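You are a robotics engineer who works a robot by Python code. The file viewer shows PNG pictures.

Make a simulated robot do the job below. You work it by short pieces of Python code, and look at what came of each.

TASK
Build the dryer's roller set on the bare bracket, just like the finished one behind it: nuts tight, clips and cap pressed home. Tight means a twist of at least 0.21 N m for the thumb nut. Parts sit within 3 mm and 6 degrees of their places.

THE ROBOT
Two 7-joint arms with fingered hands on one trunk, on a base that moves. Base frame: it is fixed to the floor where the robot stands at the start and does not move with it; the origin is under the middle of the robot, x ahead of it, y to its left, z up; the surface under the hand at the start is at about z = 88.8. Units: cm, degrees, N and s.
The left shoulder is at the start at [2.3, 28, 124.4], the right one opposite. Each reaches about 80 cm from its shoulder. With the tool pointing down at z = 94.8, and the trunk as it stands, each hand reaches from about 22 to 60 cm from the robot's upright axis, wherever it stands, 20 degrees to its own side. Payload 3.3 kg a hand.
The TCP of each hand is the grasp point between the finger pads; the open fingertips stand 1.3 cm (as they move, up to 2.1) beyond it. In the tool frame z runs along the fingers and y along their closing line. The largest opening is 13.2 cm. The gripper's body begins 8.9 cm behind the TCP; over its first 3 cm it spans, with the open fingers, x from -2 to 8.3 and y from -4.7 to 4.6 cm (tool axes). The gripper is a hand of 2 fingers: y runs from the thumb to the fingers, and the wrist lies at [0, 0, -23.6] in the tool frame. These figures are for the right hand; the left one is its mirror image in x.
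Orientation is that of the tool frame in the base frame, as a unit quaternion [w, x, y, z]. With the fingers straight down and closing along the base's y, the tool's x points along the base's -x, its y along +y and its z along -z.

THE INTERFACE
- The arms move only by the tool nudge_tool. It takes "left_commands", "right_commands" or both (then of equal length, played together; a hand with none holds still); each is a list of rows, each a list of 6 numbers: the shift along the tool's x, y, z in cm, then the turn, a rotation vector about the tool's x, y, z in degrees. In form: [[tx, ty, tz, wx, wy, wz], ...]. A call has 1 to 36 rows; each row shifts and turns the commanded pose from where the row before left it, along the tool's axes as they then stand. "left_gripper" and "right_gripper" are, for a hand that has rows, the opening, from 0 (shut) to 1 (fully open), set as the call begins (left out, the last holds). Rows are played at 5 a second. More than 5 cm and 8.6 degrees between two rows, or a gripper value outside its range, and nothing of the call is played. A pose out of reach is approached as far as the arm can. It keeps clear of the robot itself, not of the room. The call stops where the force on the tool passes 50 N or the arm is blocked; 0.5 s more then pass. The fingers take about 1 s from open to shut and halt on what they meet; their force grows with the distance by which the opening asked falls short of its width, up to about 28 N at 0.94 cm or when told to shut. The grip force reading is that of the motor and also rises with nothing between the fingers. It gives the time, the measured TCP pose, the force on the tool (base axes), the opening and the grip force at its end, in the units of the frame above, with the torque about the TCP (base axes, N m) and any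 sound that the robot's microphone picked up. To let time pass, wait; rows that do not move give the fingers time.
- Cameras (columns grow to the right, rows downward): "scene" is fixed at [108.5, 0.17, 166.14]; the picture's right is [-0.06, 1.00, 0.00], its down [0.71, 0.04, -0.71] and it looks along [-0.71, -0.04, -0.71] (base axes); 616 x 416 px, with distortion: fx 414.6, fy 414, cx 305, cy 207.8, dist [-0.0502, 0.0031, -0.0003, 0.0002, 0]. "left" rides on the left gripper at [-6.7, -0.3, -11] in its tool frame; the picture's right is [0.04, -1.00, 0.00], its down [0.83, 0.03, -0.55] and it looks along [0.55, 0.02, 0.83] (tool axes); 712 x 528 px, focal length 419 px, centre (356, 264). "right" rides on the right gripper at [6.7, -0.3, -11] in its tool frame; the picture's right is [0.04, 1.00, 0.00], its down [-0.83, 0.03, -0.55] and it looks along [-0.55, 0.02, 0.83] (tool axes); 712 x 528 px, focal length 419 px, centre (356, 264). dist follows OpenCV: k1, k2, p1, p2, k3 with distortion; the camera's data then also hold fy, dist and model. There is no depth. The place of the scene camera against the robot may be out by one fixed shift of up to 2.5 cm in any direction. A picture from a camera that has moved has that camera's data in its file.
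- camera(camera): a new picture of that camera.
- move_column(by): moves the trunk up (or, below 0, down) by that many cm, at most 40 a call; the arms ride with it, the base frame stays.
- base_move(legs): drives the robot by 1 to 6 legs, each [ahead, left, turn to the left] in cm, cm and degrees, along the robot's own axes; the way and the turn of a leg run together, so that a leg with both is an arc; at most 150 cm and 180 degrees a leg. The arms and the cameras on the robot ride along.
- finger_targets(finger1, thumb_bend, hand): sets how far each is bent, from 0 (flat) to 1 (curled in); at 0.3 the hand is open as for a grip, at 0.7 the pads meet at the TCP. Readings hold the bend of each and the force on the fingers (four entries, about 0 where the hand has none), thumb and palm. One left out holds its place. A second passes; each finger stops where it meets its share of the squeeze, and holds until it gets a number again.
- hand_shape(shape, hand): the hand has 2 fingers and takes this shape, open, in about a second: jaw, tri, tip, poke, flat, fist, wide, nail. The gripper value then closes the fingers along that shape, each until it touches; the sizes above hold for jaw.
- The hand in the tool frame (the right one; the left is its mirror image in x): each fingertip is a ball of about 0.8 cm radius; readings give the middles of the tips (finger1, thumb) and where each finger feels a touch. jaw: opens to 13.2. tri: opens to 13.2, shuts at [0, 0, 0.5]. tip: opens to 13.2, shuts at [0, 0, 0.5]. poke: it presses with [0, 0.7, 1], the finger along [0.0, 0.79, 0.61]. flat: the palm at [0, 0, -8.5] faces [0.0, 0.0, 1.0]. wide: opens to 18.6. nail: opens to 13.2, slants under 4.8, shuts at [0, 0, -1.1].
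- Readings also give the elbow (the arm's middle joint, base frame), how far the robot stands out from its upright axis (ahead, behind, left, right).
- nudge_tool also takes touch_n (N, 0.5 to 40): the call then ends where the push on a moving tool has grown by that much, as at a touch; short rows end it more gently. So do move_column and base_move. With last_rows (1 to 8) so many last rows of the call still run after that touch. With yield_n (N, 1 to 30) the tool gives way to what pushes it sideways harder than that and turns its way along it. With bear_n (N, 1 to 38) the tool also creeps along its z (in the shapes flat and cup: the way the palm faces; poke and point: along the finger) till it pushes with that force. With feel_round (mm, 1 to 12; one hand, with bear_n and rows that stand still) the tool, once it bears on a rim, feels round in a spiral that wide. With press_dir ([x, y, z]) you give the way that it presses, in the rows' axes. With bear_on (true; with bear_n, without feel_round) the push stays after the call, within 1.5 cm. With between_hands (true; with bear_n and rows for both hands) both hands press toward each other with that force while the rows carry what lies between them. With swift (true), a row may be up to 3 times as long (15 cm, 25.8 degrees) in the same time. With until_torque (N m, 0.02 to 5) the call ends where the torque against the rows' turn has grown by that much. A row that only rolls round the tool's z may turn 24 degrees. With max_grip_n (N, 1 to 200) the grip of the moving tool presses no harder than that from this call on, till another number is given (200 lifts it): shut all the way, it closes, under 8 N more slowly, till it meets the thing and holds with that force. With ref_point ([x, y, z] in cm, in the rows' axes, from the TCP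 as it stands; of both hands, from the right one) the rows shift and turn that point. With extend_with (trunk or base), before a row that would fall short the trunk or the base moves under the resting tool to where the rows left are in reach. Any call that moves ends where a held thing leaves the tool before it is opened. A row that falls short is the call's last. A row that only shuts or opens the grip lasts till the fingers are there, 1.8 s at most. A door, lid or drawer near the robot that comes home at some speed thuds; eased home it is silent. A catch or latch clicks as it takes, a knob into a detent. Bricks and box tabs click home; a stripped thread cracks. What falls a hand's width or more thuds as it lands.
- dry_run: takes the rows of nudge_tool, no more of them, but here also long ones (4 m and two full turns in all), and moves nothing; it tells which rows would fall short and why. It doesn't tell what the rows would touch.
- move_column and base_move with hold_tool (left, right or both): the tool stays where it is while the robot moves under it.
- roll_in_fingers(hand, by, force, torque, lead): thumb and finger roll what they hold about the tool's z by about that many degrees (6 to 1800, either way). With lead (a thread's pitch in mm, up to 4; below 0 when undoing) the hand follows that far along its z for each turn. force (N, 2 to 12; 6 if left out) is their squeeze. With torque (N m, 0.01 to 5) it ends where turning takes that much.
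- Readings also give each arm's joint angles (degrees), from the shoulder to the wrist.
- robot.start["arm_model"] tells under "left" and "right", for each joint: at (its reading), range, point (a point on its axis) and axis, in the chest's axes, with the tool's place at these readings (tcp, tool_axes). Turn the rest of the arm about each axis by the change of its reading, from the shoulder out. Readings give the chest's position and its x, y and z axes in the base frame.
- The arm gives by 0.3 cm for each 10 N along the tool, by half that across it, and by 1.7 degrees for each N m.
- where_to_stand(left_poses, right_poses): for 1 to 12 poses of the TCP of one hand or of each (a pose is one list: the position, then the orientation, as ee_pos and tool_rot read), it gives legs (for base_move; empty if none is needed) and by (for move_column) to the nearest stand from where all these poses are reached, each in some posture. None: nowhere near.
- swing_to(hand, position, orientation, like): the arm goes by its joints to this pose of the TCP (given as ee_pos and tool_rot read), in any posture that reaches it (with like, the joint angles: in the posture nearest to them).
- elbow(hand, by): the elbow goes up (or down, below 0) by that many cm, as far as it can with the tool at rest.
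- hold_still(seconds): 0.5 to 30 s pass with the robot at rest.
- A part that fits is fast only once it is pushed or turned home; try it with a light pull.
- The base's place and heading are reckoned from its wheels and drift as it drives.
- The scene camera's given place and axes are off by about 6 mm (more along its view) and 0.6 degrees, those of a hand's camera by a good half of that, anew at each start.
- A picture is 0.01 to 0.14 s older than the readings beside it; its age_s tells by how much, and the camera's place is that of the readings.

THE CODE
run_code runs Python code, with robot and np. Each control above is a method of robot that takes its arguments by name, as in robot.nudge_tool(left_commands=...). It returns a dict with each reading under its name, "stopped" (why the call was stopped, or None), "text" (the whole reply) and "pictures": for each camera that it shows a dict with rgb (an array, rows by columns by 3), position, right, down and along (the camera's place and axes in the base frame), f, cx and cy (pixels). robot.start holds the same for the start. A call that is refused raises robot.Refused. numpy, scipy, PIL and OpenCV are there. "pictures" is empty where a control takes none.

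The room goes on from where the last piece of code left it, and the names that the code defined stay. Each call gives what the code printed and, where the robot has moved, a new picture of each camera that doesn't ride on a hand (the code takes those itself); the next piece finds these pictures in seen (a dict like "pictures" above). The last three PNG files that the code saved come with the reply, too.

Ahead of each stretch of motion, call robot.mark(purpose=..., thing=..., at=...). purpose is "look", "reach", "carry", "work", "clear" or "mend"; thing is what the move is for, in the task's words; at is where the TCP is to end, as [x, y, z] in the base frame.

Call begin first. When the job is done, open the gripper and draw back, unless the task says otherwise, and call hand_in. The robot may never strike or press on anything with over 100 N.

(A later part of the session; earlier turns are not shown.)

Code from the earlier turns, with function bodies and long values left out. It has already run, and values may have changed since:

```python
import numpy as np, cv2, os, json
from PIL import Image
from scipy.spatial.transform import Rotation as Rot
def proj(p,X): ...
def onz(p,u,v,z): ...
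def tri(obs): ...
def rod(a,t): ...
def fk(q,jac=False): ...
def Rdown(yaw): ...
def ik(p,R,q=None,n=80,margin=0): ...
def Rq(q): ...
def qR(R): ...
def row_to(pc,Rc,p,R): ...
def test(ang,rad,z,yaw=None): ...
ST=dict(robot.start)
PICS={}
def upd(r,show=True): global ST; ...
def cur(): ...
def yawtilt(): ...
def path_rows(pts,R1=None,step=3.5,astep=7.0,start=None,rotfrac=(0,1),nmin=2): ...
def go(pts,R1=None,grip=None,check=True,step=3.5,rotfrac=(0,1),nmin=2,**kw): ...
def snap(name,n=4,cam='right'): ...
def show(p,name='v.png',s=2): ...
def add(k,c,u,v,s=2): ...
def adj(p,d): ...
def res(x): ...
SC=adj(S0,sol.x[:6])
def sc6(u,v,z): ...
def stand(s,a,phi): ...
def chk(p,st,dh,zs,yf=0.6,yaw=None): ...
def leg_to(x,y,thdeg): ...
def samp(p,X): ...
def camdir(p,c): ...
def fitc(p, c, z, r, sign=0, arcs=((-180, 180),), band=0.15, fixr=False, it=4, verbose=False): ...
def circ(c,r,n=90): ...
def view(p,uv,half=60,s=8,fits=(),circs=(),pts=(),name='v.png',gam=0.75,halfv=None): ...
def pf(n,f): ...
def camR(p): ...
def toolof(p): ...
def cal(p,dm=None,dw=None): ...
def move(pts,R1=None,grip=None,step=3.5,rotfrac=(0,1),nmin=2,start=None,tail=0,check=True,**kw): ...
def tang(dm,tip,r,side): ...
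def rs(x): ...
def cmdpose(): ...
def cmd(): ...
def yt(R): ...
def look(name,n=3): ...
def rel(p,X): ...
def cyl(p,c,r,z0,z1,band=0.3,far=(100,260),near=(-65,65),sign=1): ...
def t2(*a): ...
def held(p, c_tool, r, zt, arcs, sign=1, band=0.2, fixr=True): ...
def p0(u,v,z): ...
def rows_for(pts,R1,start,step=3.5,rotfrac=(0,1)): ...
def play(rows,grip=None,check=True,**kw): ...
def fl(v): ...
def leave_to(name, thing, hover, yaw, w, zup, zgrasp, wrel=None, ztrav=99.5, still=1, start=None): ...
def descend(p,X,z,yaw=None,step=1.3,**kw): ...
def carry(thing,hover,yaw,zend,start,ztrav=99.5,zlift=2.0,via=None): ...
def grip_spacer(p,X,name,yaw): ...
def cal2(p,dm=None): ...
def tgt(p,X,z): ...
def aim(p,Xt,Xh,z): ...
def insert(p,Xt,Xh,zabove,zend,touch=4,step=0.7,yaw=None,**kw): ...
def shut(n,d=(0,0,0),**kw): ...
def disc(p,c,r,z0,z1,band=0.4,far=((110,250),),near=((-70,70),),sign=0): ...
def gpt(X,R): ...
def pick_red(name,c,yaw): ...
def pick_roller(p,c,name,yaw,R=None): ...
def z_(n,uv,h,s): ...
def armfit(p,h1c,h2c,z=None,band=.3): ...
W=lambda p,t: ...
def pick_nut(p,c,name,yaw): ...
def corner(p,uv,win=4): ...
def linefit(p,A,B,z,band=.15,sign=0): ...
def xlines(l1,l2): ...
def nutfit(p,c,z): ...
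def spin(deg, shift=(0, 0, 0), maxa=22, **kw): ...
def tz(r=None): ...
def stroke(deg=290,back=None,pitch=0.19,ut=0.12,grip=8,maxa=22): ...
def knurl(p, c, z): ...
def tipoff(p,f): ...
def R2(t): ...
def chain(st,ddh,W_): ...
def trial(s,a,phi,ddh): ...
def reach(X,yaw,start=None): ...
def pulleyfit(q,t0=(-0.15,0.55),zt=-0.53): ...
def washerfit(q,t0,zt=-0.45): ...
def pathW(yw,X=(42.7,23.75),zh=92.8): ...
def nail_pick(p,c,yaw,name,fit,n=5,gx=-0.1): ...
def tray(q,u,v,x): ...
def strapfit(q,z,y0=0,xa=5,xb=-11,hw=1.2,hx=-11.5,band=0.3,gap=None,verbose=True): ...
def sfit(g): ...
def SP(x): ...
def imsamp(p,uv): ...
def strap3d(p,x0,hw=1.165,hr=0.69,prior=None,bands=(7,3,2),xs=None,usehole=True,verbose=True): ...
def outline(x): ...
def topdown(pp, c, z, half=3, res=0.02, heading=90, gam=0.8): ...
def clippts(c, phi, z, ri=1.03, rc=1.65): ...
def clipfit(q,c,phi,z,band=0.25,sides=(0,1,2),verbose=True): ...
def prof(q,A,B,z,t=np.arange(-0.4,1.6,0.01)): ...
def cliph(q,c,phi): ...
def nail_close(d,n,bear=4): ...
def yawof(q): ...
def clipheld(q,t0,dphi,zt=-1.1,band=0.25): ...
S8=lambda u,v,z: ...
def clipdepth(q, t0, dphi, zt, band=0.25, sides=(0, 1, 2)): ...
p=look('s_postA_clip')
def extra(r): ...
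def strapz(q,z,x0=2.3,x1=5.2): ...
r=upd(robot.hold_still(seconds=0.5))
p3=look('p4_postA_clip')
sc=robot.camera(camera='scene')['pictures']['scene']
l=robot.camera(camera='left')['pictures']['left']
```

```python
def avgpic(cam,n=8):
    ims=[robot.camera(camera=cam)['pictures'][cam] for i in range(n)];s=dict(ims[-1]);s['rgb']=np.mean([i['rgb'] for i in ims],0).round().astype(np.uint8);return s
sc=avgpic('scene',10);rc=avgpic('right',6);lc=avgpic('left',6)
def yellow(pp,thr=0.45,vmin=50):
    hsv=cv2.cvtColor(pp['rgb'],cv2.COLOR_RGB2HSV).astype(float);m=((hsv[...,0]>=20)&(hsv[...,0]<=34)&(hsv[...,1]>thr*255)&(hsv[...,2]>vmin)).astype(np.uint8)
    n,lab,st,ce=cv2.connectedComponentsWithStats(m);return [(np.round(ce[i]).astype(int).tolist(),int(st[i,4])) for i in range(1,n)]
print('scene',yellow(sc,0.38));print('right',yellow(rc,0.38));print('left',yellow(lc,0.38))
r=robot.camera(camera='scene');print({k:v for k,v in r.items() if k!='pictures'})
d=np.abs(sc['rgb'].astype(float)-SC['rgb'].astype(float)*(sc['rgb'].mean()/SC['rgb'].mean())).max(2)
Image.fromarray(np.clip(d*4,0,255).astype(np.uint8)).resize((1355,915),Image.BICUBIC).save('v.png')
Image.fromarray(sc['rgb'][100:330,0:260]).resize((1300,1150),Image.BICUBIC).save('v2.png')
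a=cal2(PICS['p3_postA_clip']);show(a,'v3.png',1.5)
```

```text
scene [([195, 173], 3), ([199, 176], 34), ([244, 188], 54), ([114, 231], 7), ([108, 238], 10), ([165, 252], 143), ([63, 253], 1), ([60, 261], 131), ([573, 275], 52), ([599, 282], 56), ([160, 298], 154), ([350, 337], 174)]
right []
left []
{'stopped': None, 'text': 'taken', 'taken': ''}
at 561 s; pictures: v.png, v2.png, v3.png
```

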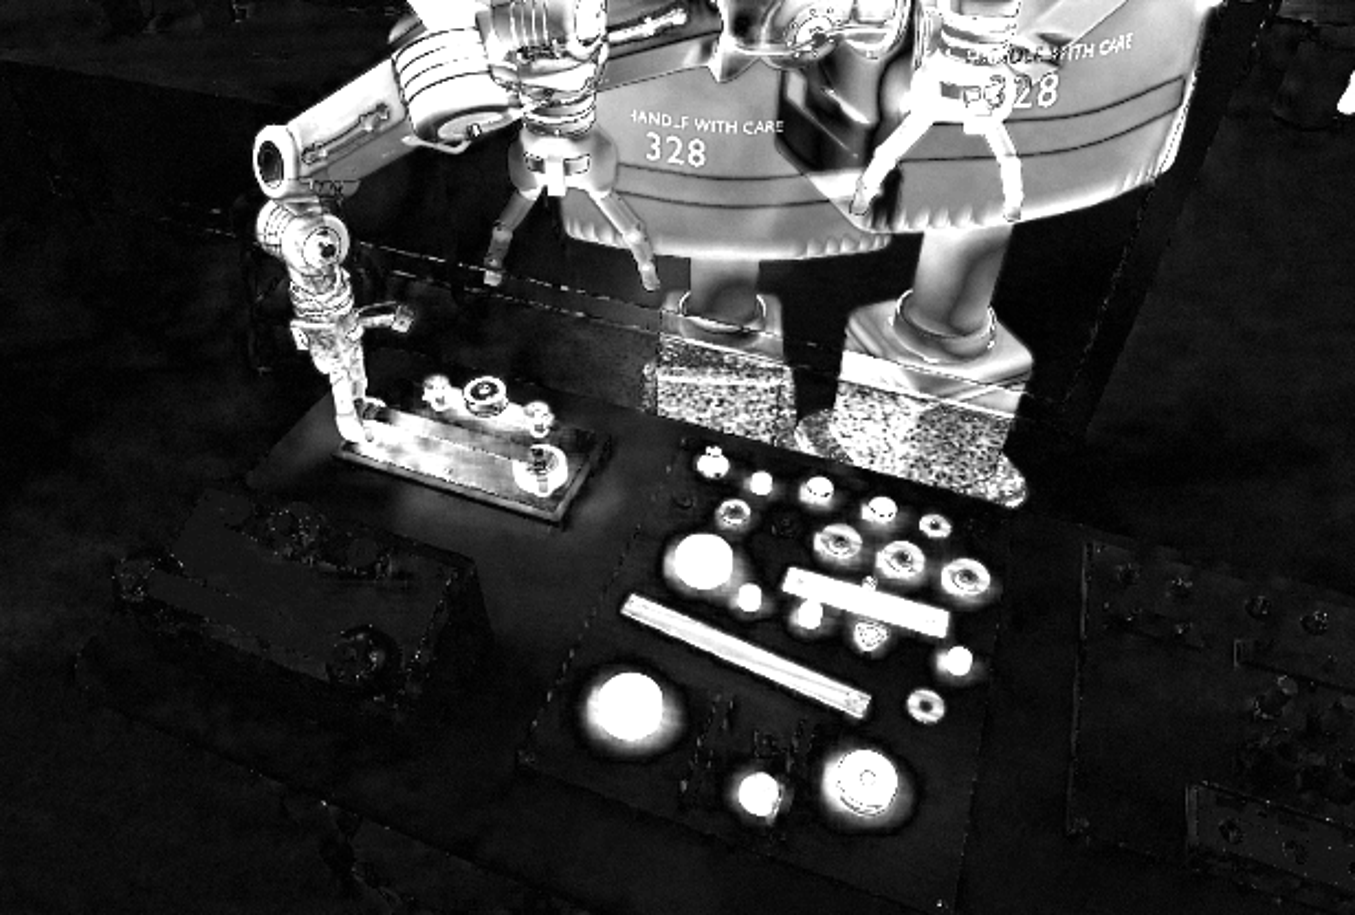

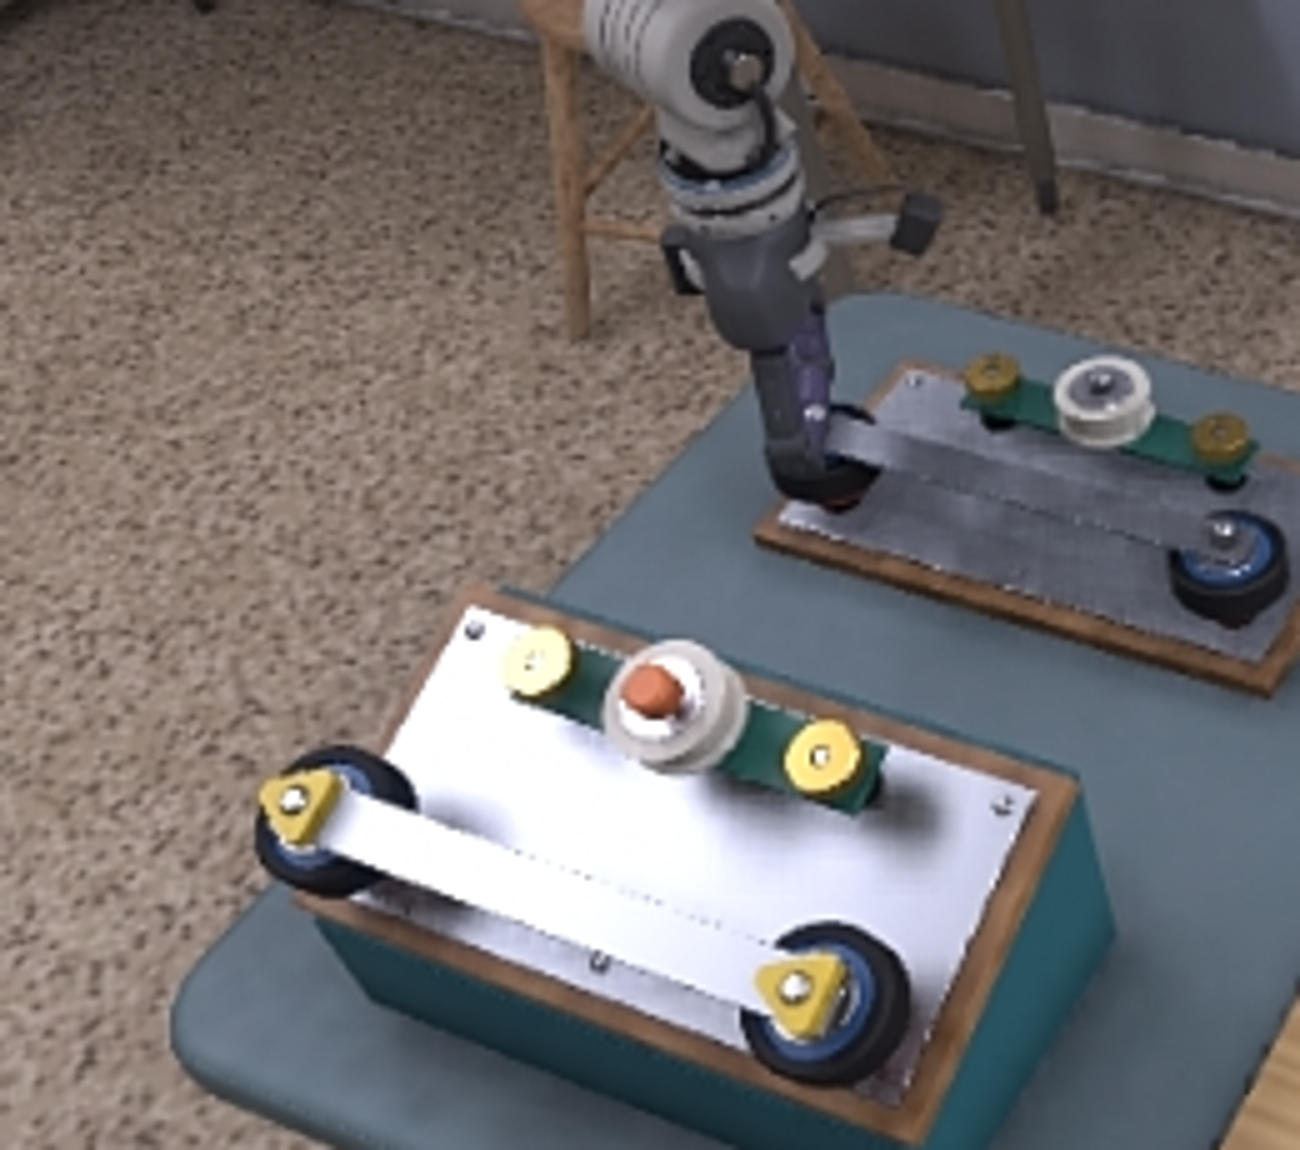

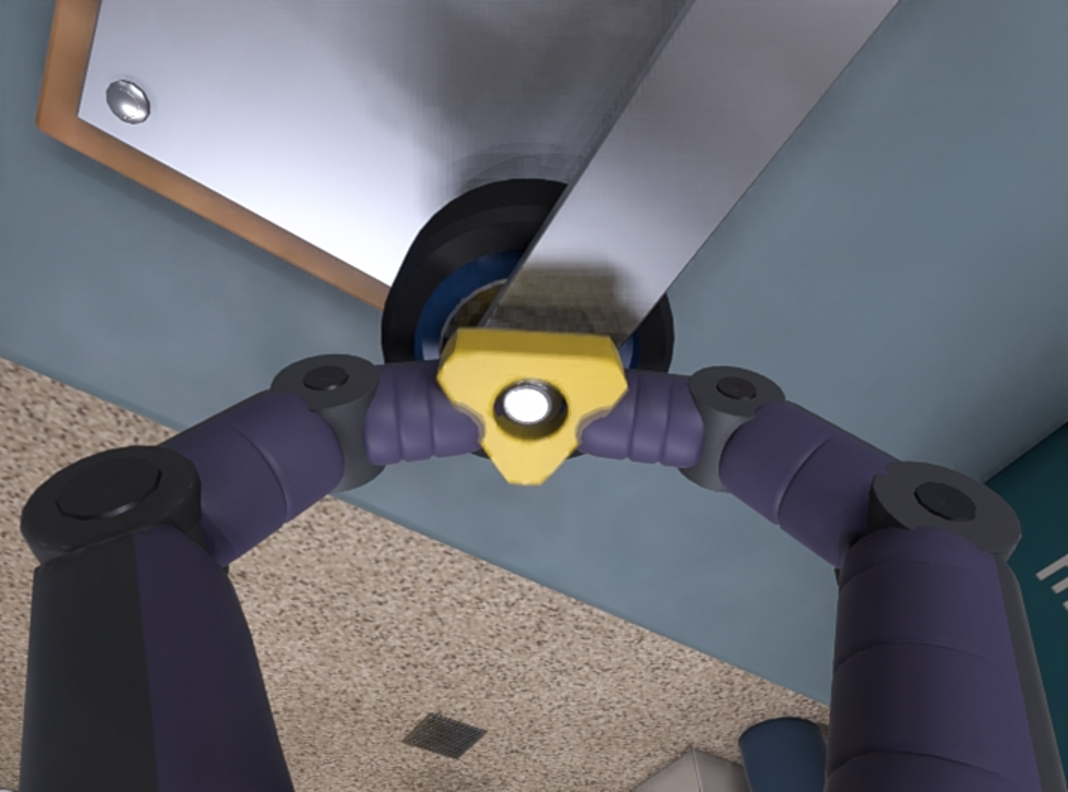

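```python
c,R=cmd()
robot.mark(purpose='clear',thing='post',at=fl([c[0],c[1],98]))
r=play([[0,0,-0.25,0,0,0],[0,0,-0.1,0,0,0],[0]*6]+[[0,0,-1.0,0,0,0],[0,0,-1.5,0,0,0],[0,0,-1.3,0,0,0]],grip=3.7/13.2);extra(r)
c,R=cmd()
tgp=np.array([28,-14,116.])
robot.mark(purpose='look',thing='yellow clip',at=fl(tgp))
rows=rows_for([c+[0,3,5],tgp],Rdown(-95),(c,R),step=4)
print(robot.dry_run(right_commands=rows)['text'][:200])
r=play(rows);extra(r)
p=look('search1');show(p,'v.png',1.8);print(yellow(p,0.38))
sc=avgpic('scene',4);print(yellow(sc,0.38))
```

```text
t 562.9 p [34.04, -41.62, 98.05] yaw -77.2 tilt 0.2 F [0.4, -0.3, 0.8] w 3.82 g 0.0 stop: None
[]
right hand would fall short: row 10, 11, 12 (row 10: joint 2, 4 at its end (1 is at the shoulder); short by 1.9 cm and 1.0 degrees; the last pose is in reach with the trunk moved by -15.0 cm; with ext
Traceback (most recent call last):
  File "code181", line 9, in <module>
    r=play(rows);extra(r)
  File "code32", line 17, in play
    if not t.startswith('every'): raise RuntimeError(t)
                                  ^^^^^^^^^^^^^^^^^^^^^
RuntimeError: right hand would fall short: row 10, 11, 12 (row 10: joint 2, 4 at its end (1 is at the shoulder); short by 1.9 cm and 1.0 degrees; the last pose is in reach with the trunk moved by -15.0 cm; with extend_with the robot looks for a place from which the rows are in reach)
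right fingertips at the last pose, as now bent (base frame): [[30.6, -14.2, 117.1], [25.3, -13.8, 117.1]]
at 563 s; pictures: scene
```

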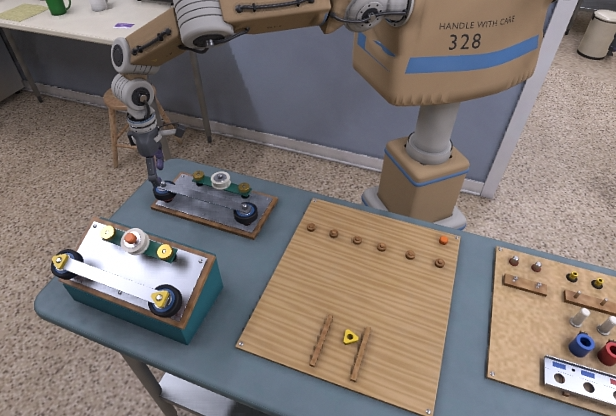

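```python
p=look('search0');show(p,'v.png',1.5);print(yellow(p,0.38))
sc=avgpic('scene',6);print(yellow(sc,0.33))
Image.fromarray(sc['rgb'][130:260,130:330]).resize((1400,910),Image.BICUBIC).save('v2.png')
c,R=cmd()
def tryp(X,Rm,via=None):
    rows=rows_for(([c+[0,2,4]] if via is None else via)+[np.array(X,float)],Rm,(c,R),step=4)
    return len(rows),robot.dry_run(right_commands=rows)['text'][:110].replace('\n',' ')
for X,yw in [((28,-20,110),-95),((26,-22,110),-120),((28,-18,106),-140),((30,-20,108),-160),((30,-22,108),-180),((32,-15,108),-140)]:
    print(X,yw,tryp(X,Rdown(yw)))
print(ST['left_ee_pos'],ST['left_tool_rot'],ST['left_joint angles'])
```

```text
[]
[([199, 176], 39), ([244, 188], 60), ([114, 232], 9), ([108, 238], 12), ([165, 252], 166), ([63, 253], 1), ([59, 260], 148), ([573, 275], 54), ([599, 282], 57), ([160, 298], 168), ([350, 337], 174)]
(28, -20, 110) -95 (9, 'every row is in reach right fingertips at the last pose, as now bent (base frame): [[30.6, -20.2, 111.1], [25.')
(26, -22, 110) -120 (9, 'every row is in reach right fingertips at the last pose, as now bent (base frame): [[28.3, -23.3, 111.1], [23.')
(28, -18, 106) -140 (12, 'every row is in reach right fingertips at the last pose, as now bent (base frame): [[29.7, -20.0, 107.1], [26.')
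(30, -20, 108) -160 (16, 'every row is in reach right fingertips at the last pose, as now bent (base frame): [[30.9, -22.4, 109.1], [29.')
(30, -22, 108) -180 (20, 'right hand would fall short: row 17, 18, 19 (row 17: joint 2, 7 at its end (1 is at the shoulder); short by 1.')
(32, -15, 108) -140 (12, 'right hand would fall short: row 11, 12 (row 11: joint 4 at its end (1 is at the shoulder); short by 1.0 cm an')
[28.83, 58.74, 134.0] [-0.001, -0.217, 0.976, 0.0] [149.7, 27.0, -104.6, 114.0, -81.9, 53.6, -96.0]
at 563 s; pictures: scene, v.png, v2.png
```

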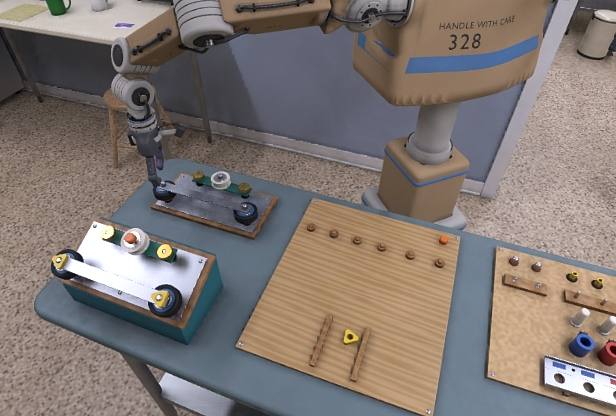

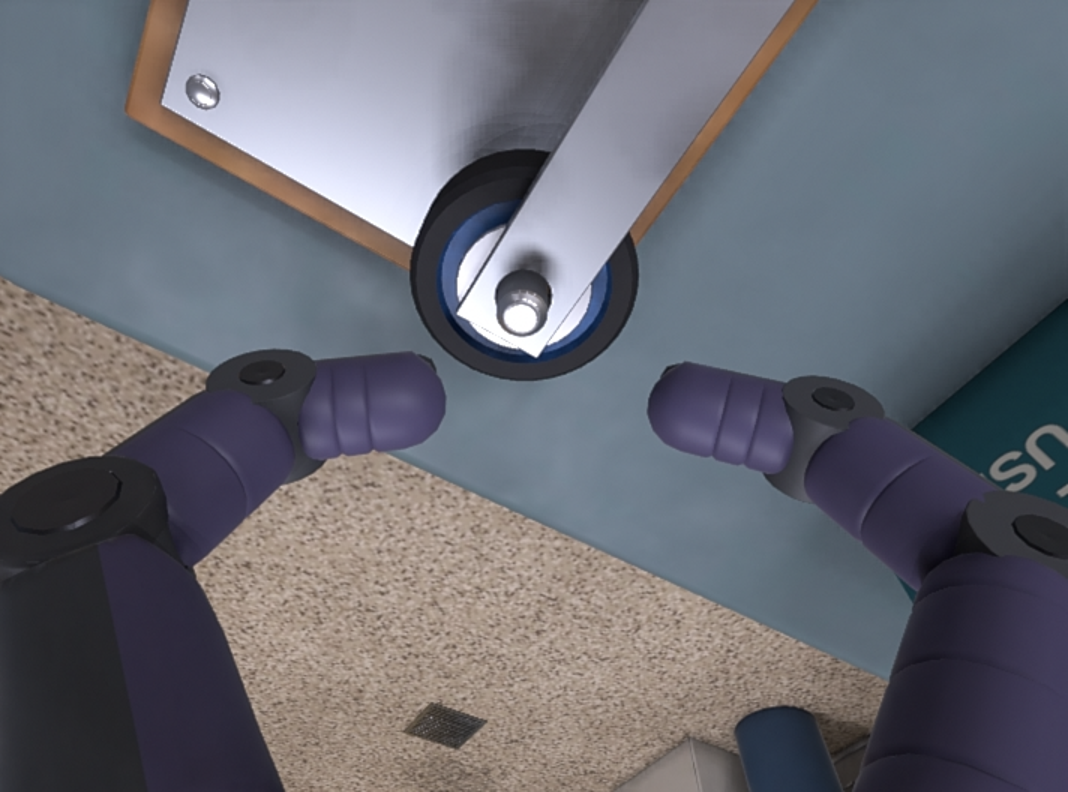

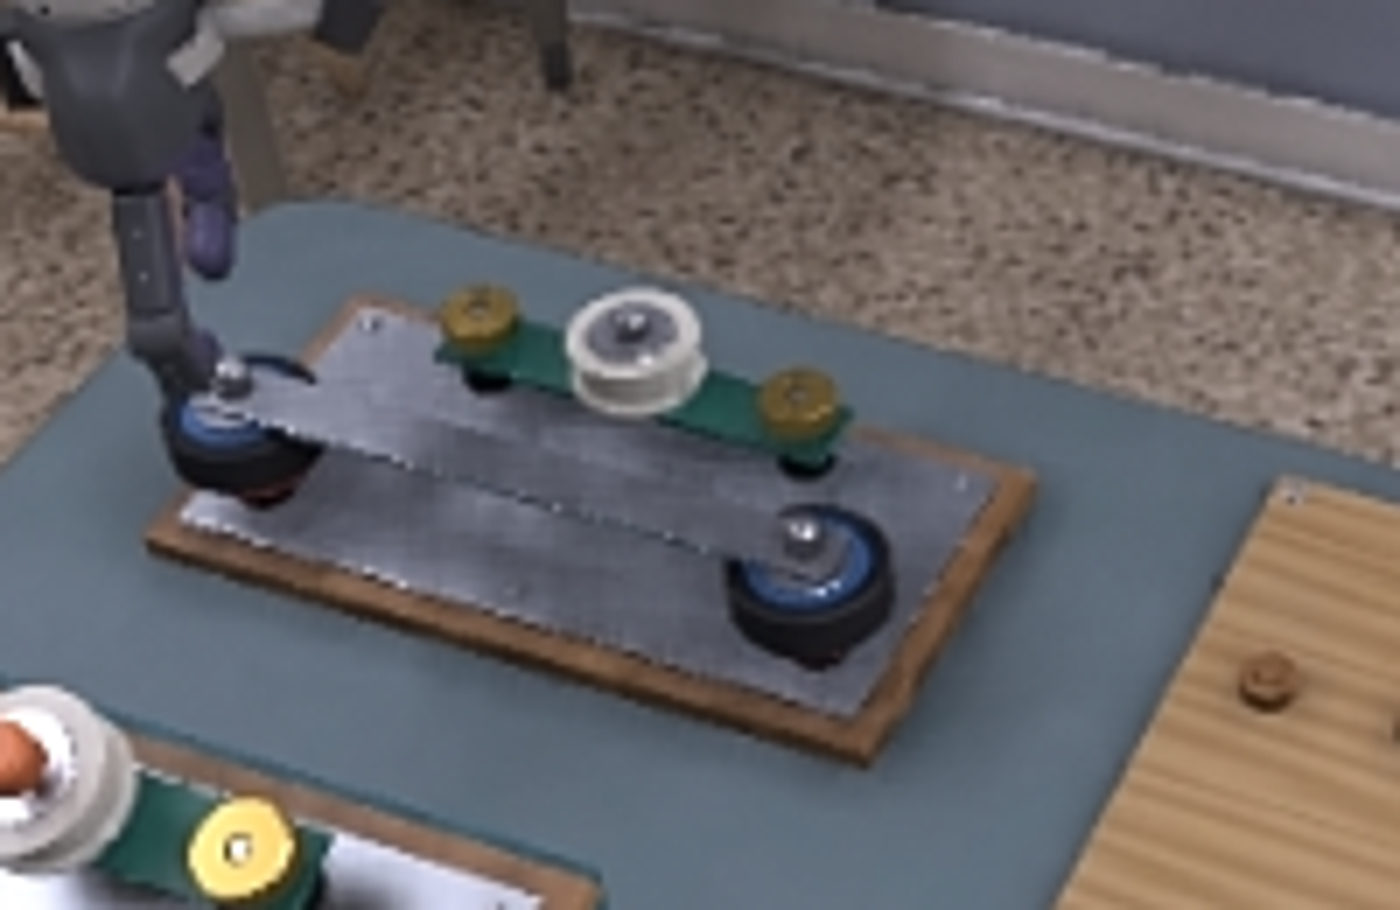

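```python
tgp=np.array([27,-20,110.])
robot.mark(purpose='look',thing='yellow clip',at=fl(tgp))
r=play(rows_for([c+[0,2,4],tgp],Rdown(-100),(c,R),step=4),grip=1.0);extra(r)
p=look('search1');show(p,'v.png',1.8);print(yellow(p,0.36))
```

```text
t 565.1 p [27.15, -19.92, 110.14] yaw -100.1 tilt 0.1 F [0.3, -0.4, 0.4] w 13.13 g 0.0 stop: None
[]
[([411, 107], 55), ([421, 103], 1), ([420, 106], 2), ([431, 109], 33), ([428, 112], 11), ([411, 110], 1), ([423, 111], 7), ([413, 137], 609), ([420, 114], 6), ([414, 115], 1), ([432, 114], 1), ([410, 118], 9), ([420, 118], 9), ([425, 116], 1), ([427, 119], 1), ([433, 124], 38), ([413, 122], 1), ([396, 126], 2), ([403, 124], 1), ([411, 125], 3), ([376, 278], 101), ([393, 283], 1), ([362, 286], 2)]
at 565 s; pictures: scene, v.png
```

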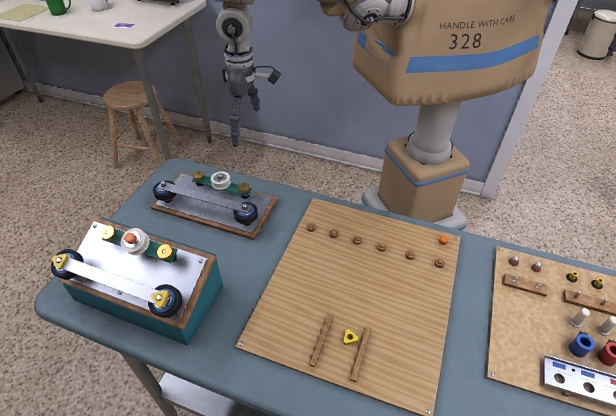

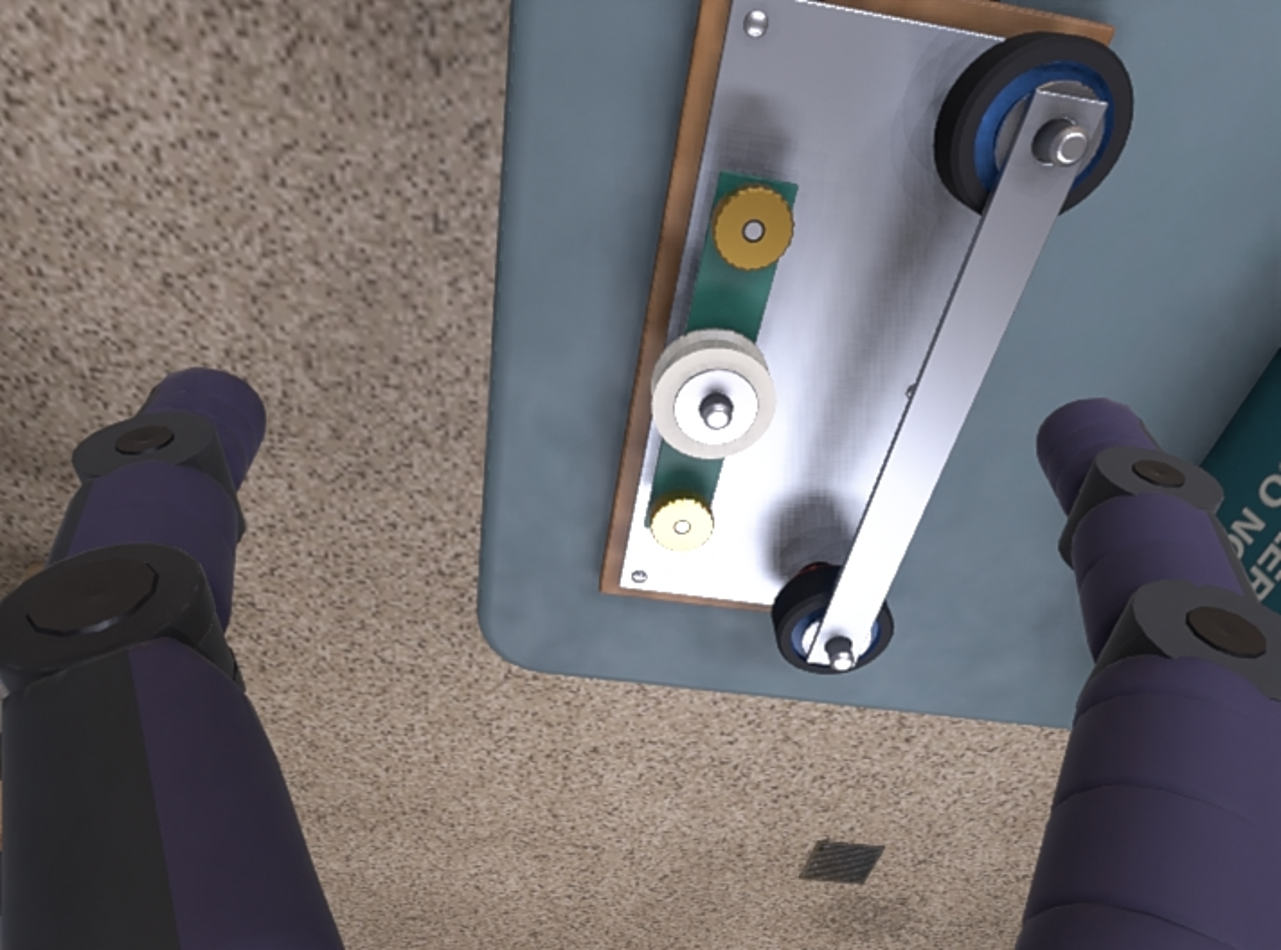

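```python
c,R=cmd()
def tilt(yaw,a): return Rdown(yaw)@Rot.from_euler('y',a,degrees=True).as_matrix()
opts=[((17,-10,110),-107,45),((17,-14,110),-107,45),((15,-16,110),-107,40),((18,-16,108),-107,45)]
for X,yw,a in opts:
    Rm=tilt(yw,a);print(X,yw,a,np.round(Rm[:,2],2),tryp(X,Rm,via=[]))
```

```text
(17, -10, 110) -107 45 [ 0.21  0.68 -0.71] (9, 'right hand would fall short: row 7, 8, 9 (row 7: joint 2, 3 at its end (1 is at the shoulder); short by 0.6 cm')
(17, -14, 110) -107 45 [ 0.21  0.68 -0.71] (9, 'right hand would fall short: row 9 (row 9: joint 2, 3 at its end (1 is at the shoulder); short by 0.8 cm and 2')
(15, -16, 110) -107 40 [ 0.19  0.61 -0.77] (8, 'right hand would fall short: row 7 (row 7: joint 2, 3 at its end (1 is at the shoulder); short by 1.8 cm and 5')
(18, -16, 108) -107 45 [ 0.21  0.68 -0.71] (9, 'every row is in reach right fingertips at the last pose, as now bent (base frame): [[25.2, -17.9, 107.6], [11.')
at 565 s; pictures: scene
```

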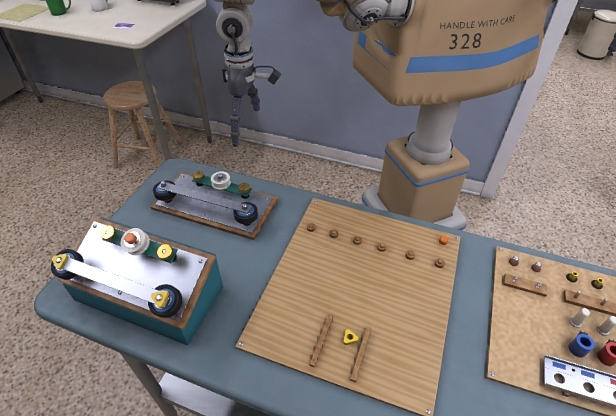

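```python
robot.mark(purpose='look',thing='yellow clip',at=[18,-16,108])
r=play(rows_for([np.array([18,-16,108.])],tilt(-107,45),(c,R),step=4));extra(r)
p=avgpic('right',4);show(p,'v.png',1.8);print(yellow(p,0.36));print(p['position'],p['along'])
PS=p
```

```text
t 568.3 p [18.03, -16.11, 107.94] yaw -106.9 tilt 45.0 F [0.7, -0.4, 0.1] w 13.13 g 0.0 stop: None
[]
[([549, 321], 65), ([563, 317], 1), ([561, 319], 1), ([576, 318], 2), ([558, 321], 1), ([563, 323], 1), ([582, 324], 2), ([557, 324], 1), ([586, 327], 3), ([541, 330], 2), ([549, 332], 7), ([551, 330], 1), ([541, 333], 3), ([586, 332], 1), ([588, 333], 1), ([554, 334], 2), ([558, 335], 2), ([543, 339], 5), ([549, 338], 3), ([587, 338], 2), ([589, 338], 1), ([557, 349], 82), ([564, 344], 4), ([570, 343], 5), ([588, 342], 1), ([568, 345], 1), ([574, 344], 2), ([568, 347], 1), ([572, 348], 2), ([580, 354], 4)]
[ 17.06 -18.88 120.44] [ 0.08  0.18 -0.98]
at 568 s; pictures: scene, v.png
```

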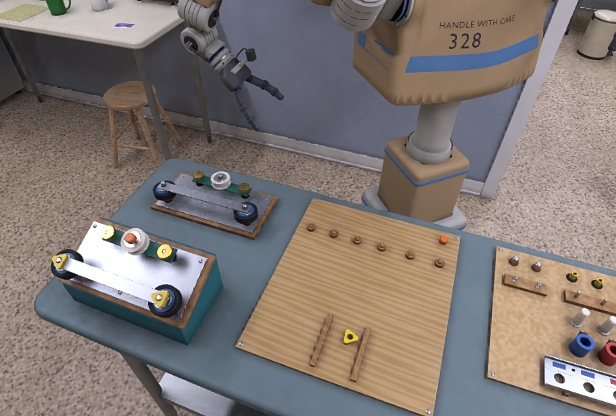

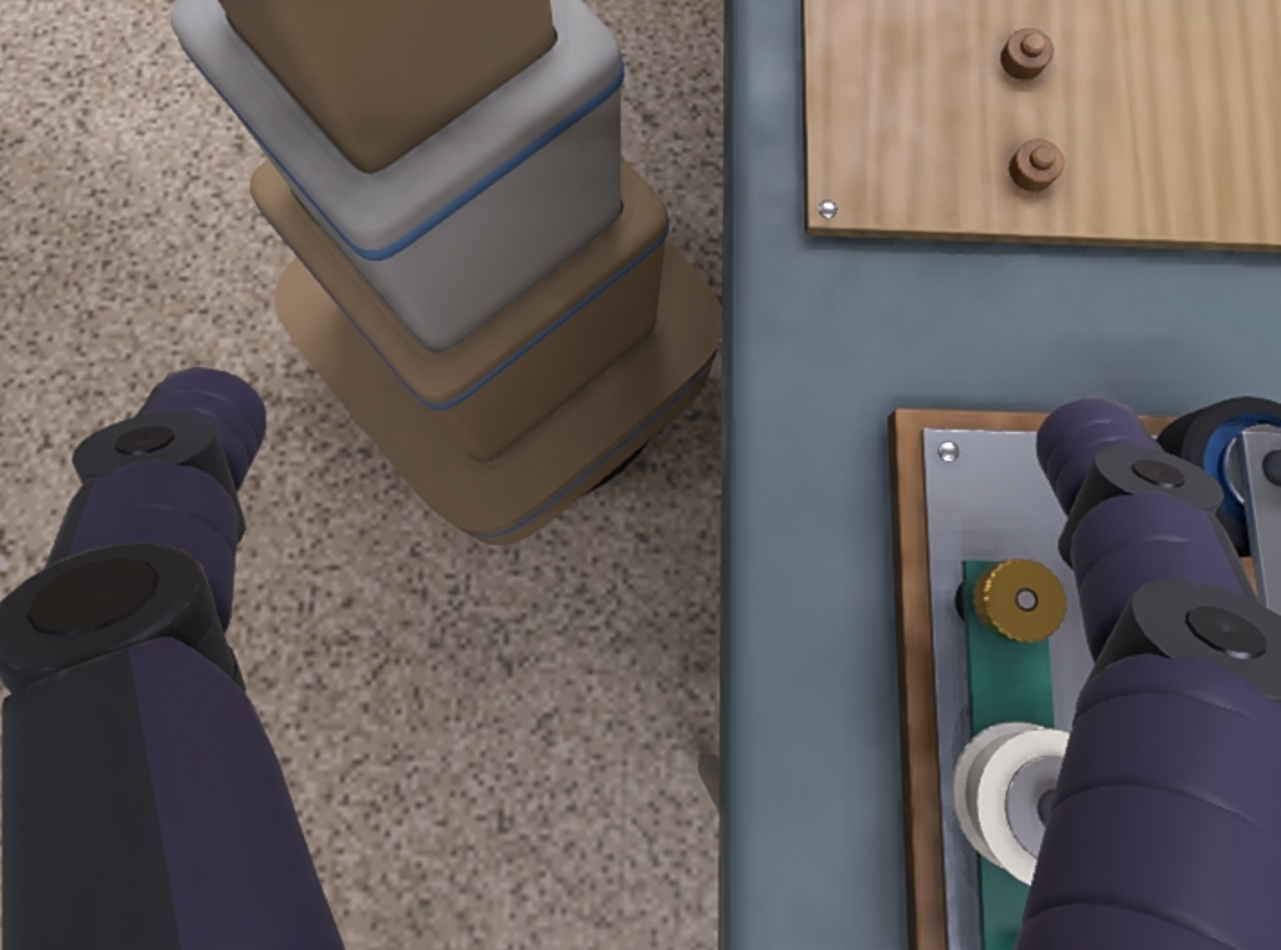

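```python
lc=avgpic('left',4);sc=avgpic('scene',6);print(yellow(lc,0.3),lc['position'])
def floormap(pp,z=0,x0=-120,x1=140,y0=-160,y1=200,res=0.6):
    xs=np.arange(x0,x1,res);ys=np.arange(y0,y1,res)
    X=np.stack(np.broadcast_arrays(xs[:,None],ys[None,:],z),-1).astype(float);P=X.reshape(-1,3)
    uv=proj(pp,P);D=P-pp['position'];dz=D@pp['along'];bad=(dz<1)|(np.linalg.norm(D,axis=1)>dz*1.6);uv[bad]=-99
    uv=uv.reshape(len(xs),len(ys),2).astype(np.float32);im=cv2.remap(pp['rgb'],uv[...,0],uv[...,1],cv2.INTER_LINEAR)
    for X_,col in [((11.9,28.5),(255,0,0)),((33.7,-41.7),(0,255,0))]:
        cv2.circle(im,(int((X_[1]-y0)/res),int((X_[0]-x0)/res)),5,col,2)
    return im
ms=[floormap(a) for a in (sc,lc,PS,PICS['search1'])]
Image.fromarray(np.vstack([np.hstack(ms[:2]),np.hstack(ms[2:])])).save('v.png');show(lc,'v2.png',1.6)
```

```text
[] [ 34.87  61.3  145.14]
at 568 s; pictures: v.png, v2.png
```

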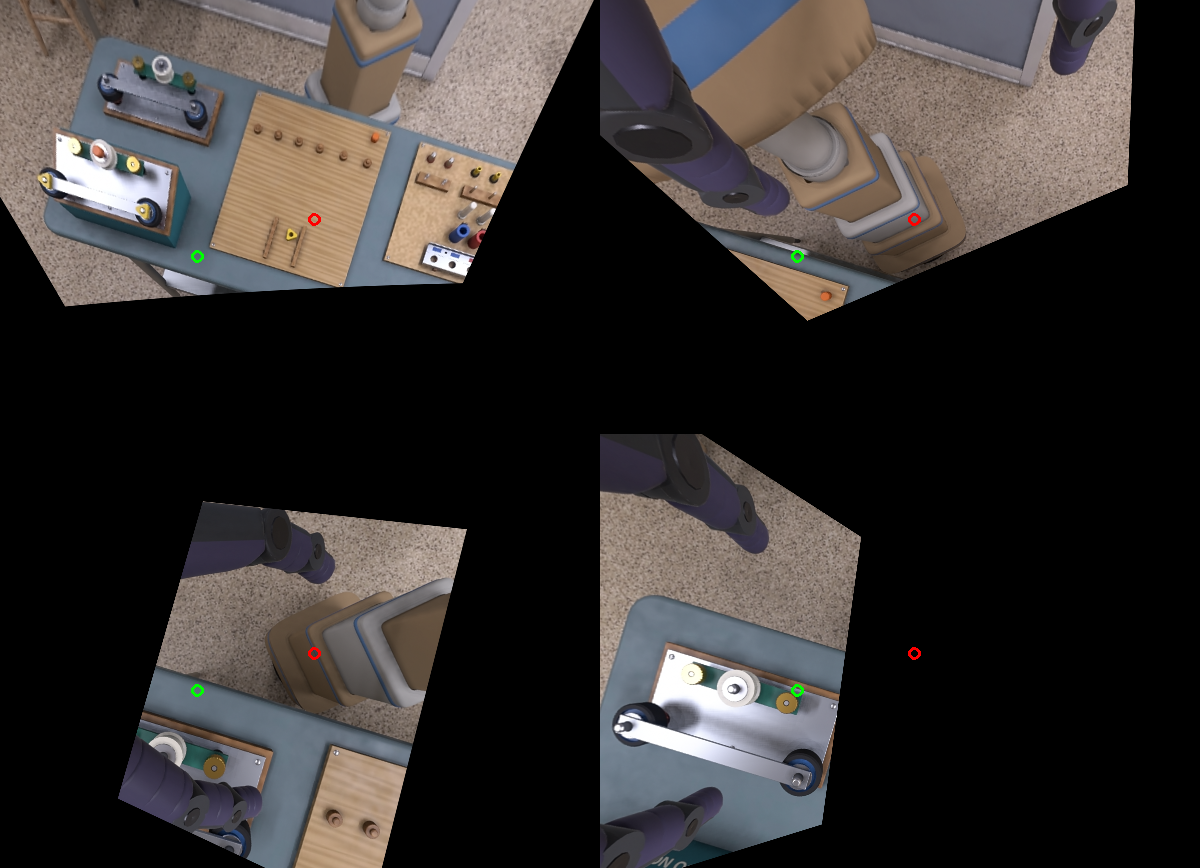

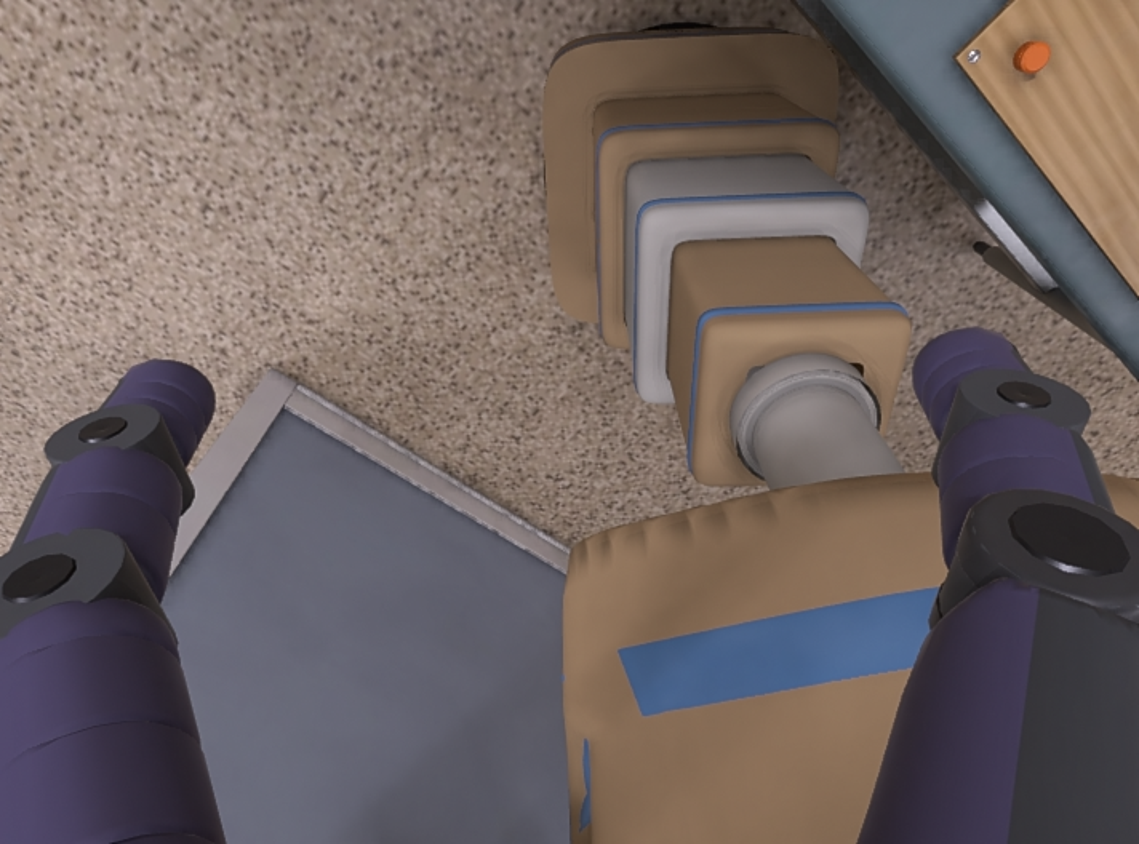

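```python
def lpose():
    q=ST['left_tool_rot'];return np.array(ST['left_ee_pos'],float),Rot.from_quat([q[1],q[2],q[3],q[0]]).as_matrix()
cl,Rl=lpose()
def lrows(X,Rm): return rows_for([np.array(X,float)],Rm,lpose(),step=4)
for X,yw,a in [((26,66,132),-70,-12),((26,70,132),-80,-15),((24,72,130),-90,-15),((28,62,134),-60,-15)]:
    Rm=tilt(yw,a);rows=lrows(X,Rm);al=Rm@np.array([0.55,0,0.83])
    print(X,yw,a,np.round(al,2),len(rows),robot.dry_run(left_commands=rows)['text'][:130].replace('\n',' '))
```

```text
(26, 66, 132) -70 -12 [-0.12  0.34 -0.93] 18 left hand would fall short: row 14, 15, 16, 17 (row 14: joint 1, 7 at its end (1 is at the shoulder); short by 0.6 cm and 6.0 degr
(26, 70, 132) -80 -15 [-0.05  0.31 -0.94] 20 left hand would fall short: row 13, 14, 15, 16, 17, 18 (row 13: joint 1, 7 at its end (1 is at the shoulder); short by 0.6 cm and 
(24, 72, 130) -90 -15 [-0.    0.32 -0.94] 22 left hand would fall short: row 13, 14, 15, 16, 17, 18, 19, 20 (row 13: joint 1, 7 at its end (1 is at the shoulder); short by 0.6
(28, 62, 134) -60 -15 [-0.16  0.27 -0.94] 16 every row is in reach left fingertips at the last pose, as now bent (base frame): [[34.3, 65.7, 133.5], [21.5, 58.2, 133.6]]
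at 568 s; pictures: scene
```

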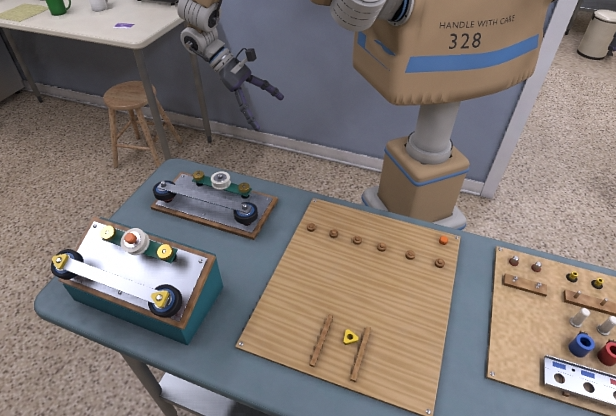

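```python
robot.mark(purpose='look',thing='yellow clip',at=[28,62,134])
r=upd(robot.nudge_tool(left_commands=lrows((28,62,134),tilt(-60,-15))),show=False);extra(r);print(r['left_ee_pos'])
L2=avgpic('left',4);print(yellow(L2,0.33));show(L2,'v.png',1.8)
```

```text
["left joints allow a turn about the tool's z of: [0.0, -350.0]"]
[28.01, 61.64, 133.85]
[([168, 15], 186), ([137, 48], 168), ([108, 80], 170)]
at 572 s; pictures: scene, v.png
```

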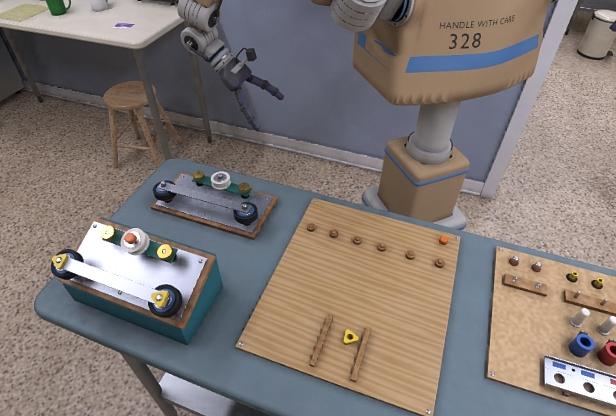

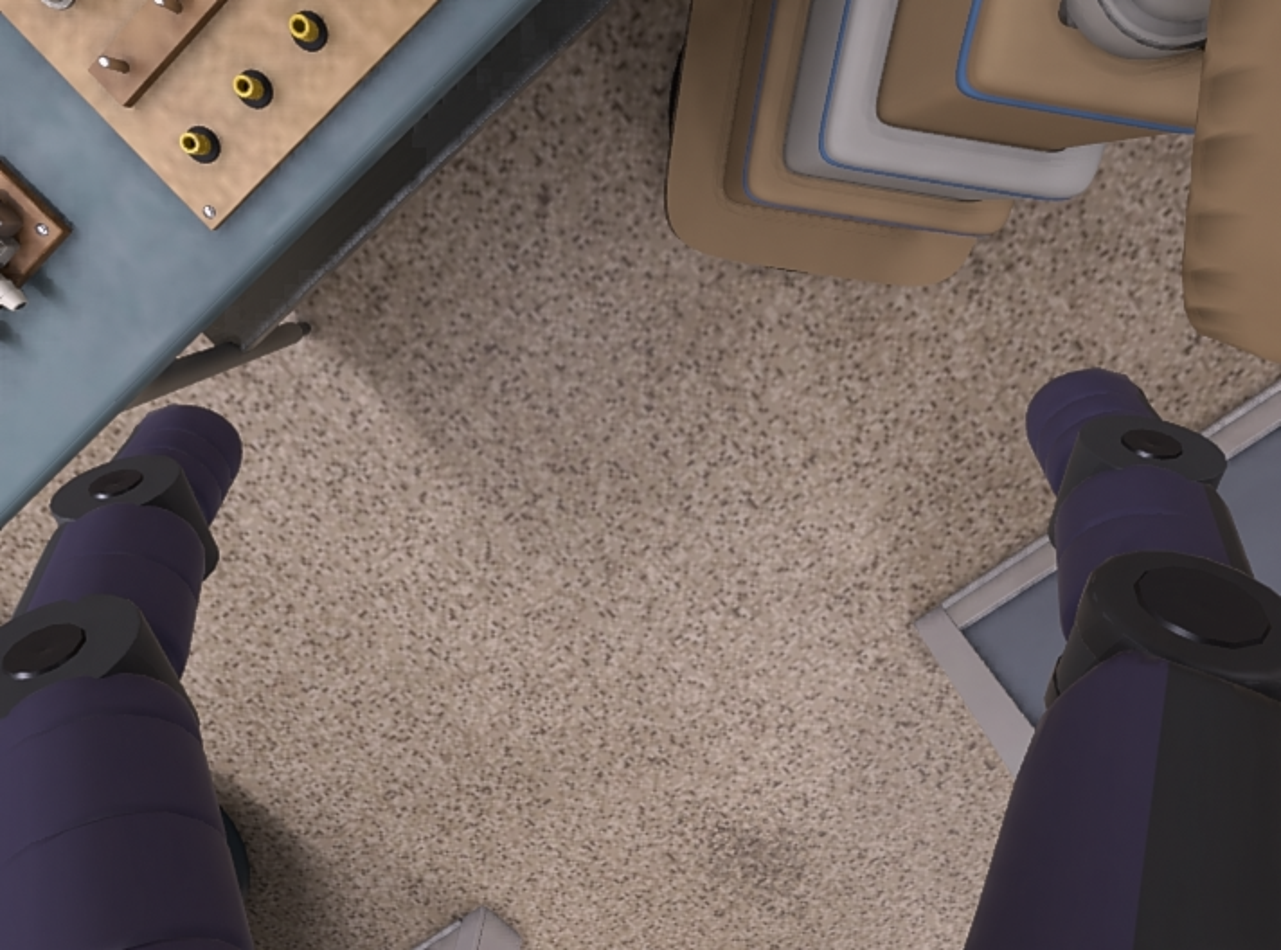

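```python
c,R=cmd()
for X,yw,a in [((3,-22,92),-10,-15),((3,-25,92),-17,-10),((0,-25,95),-17,-15),((5,-25,88),-17,-15),((5,-25,85),-10,-20),((0,-20,85),-17,-20)]:
    Rm=tilt(yw,a);print(X,yw,a,np.round(Rm@[-0.55,0,0.83],2),np.round(X+Rm@[6.7,0,-11]),tryp(X,Rm,via=[np.array([10,-21,103.])]))
```

```text
(3, -22, 92) -10 -15 [ 0.73 -0.13 -0.66] [ -6. -20. 101.] (21, 'right hand would fall short: row 7, 8, 9, 10, 11, 12, 13, 14, 15, 16, 17, 18, 19, 20 (row 7: joint 2, 3 at its')
(3, -25, 92) -17 -10 [ 0.66 -0.2  -0.72] [ -5. -23. 102.] (20, 'right hand would fall short: row 7, 8, 9, 10, 11, 12, 13, 14, 15, 16, 17, 18, 19 (row 7: joint 2, 3 at its end')
(0, -25, 95) -17 -15 [ 0.71 -0.22 -0.66] [ -9. -22. 104.] (20, 'right hand would fall short: row 6, 7, 8, 9, 10, 11, 12, 13, 14, 15, 16, 17, 18, 19 (row 6: joint 2, 3 at its ')
(5, -25, 88) -17 -15 [ 0.71 -0.22 -0.66] [ -4. -22.  97.] (20, 'right hand would fall short: row 6, 7, 8, 9, 10, 11, 12, 13, 14, 15, 16, 17, 18, 19 (row 6: joint 2, 3 at its ')
(5, -25, 85) -10 -20 [ 0.79 -0.14 -0.59] [ -5. -23.  93.] (21, 'right hand would fall short: row 5, 6, 7, 8, 9, 10, 11, 12, 13, 14, 15, 16, 17, 18, 19, 21 (row 5: joint 2, 3 ')
(0, -20, 85) -17 -20 [ 0.77 -0.23 -0.59] [-10. -17.  93.] (20, 'right hand would fall short: row 5, 6, 7, 8, 9, 10, 11, 12, 13, 14, 15, 16, 17, 18, 19 (row 5: joint 2, 3 at i')
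at 572 s; pictures: scene
```

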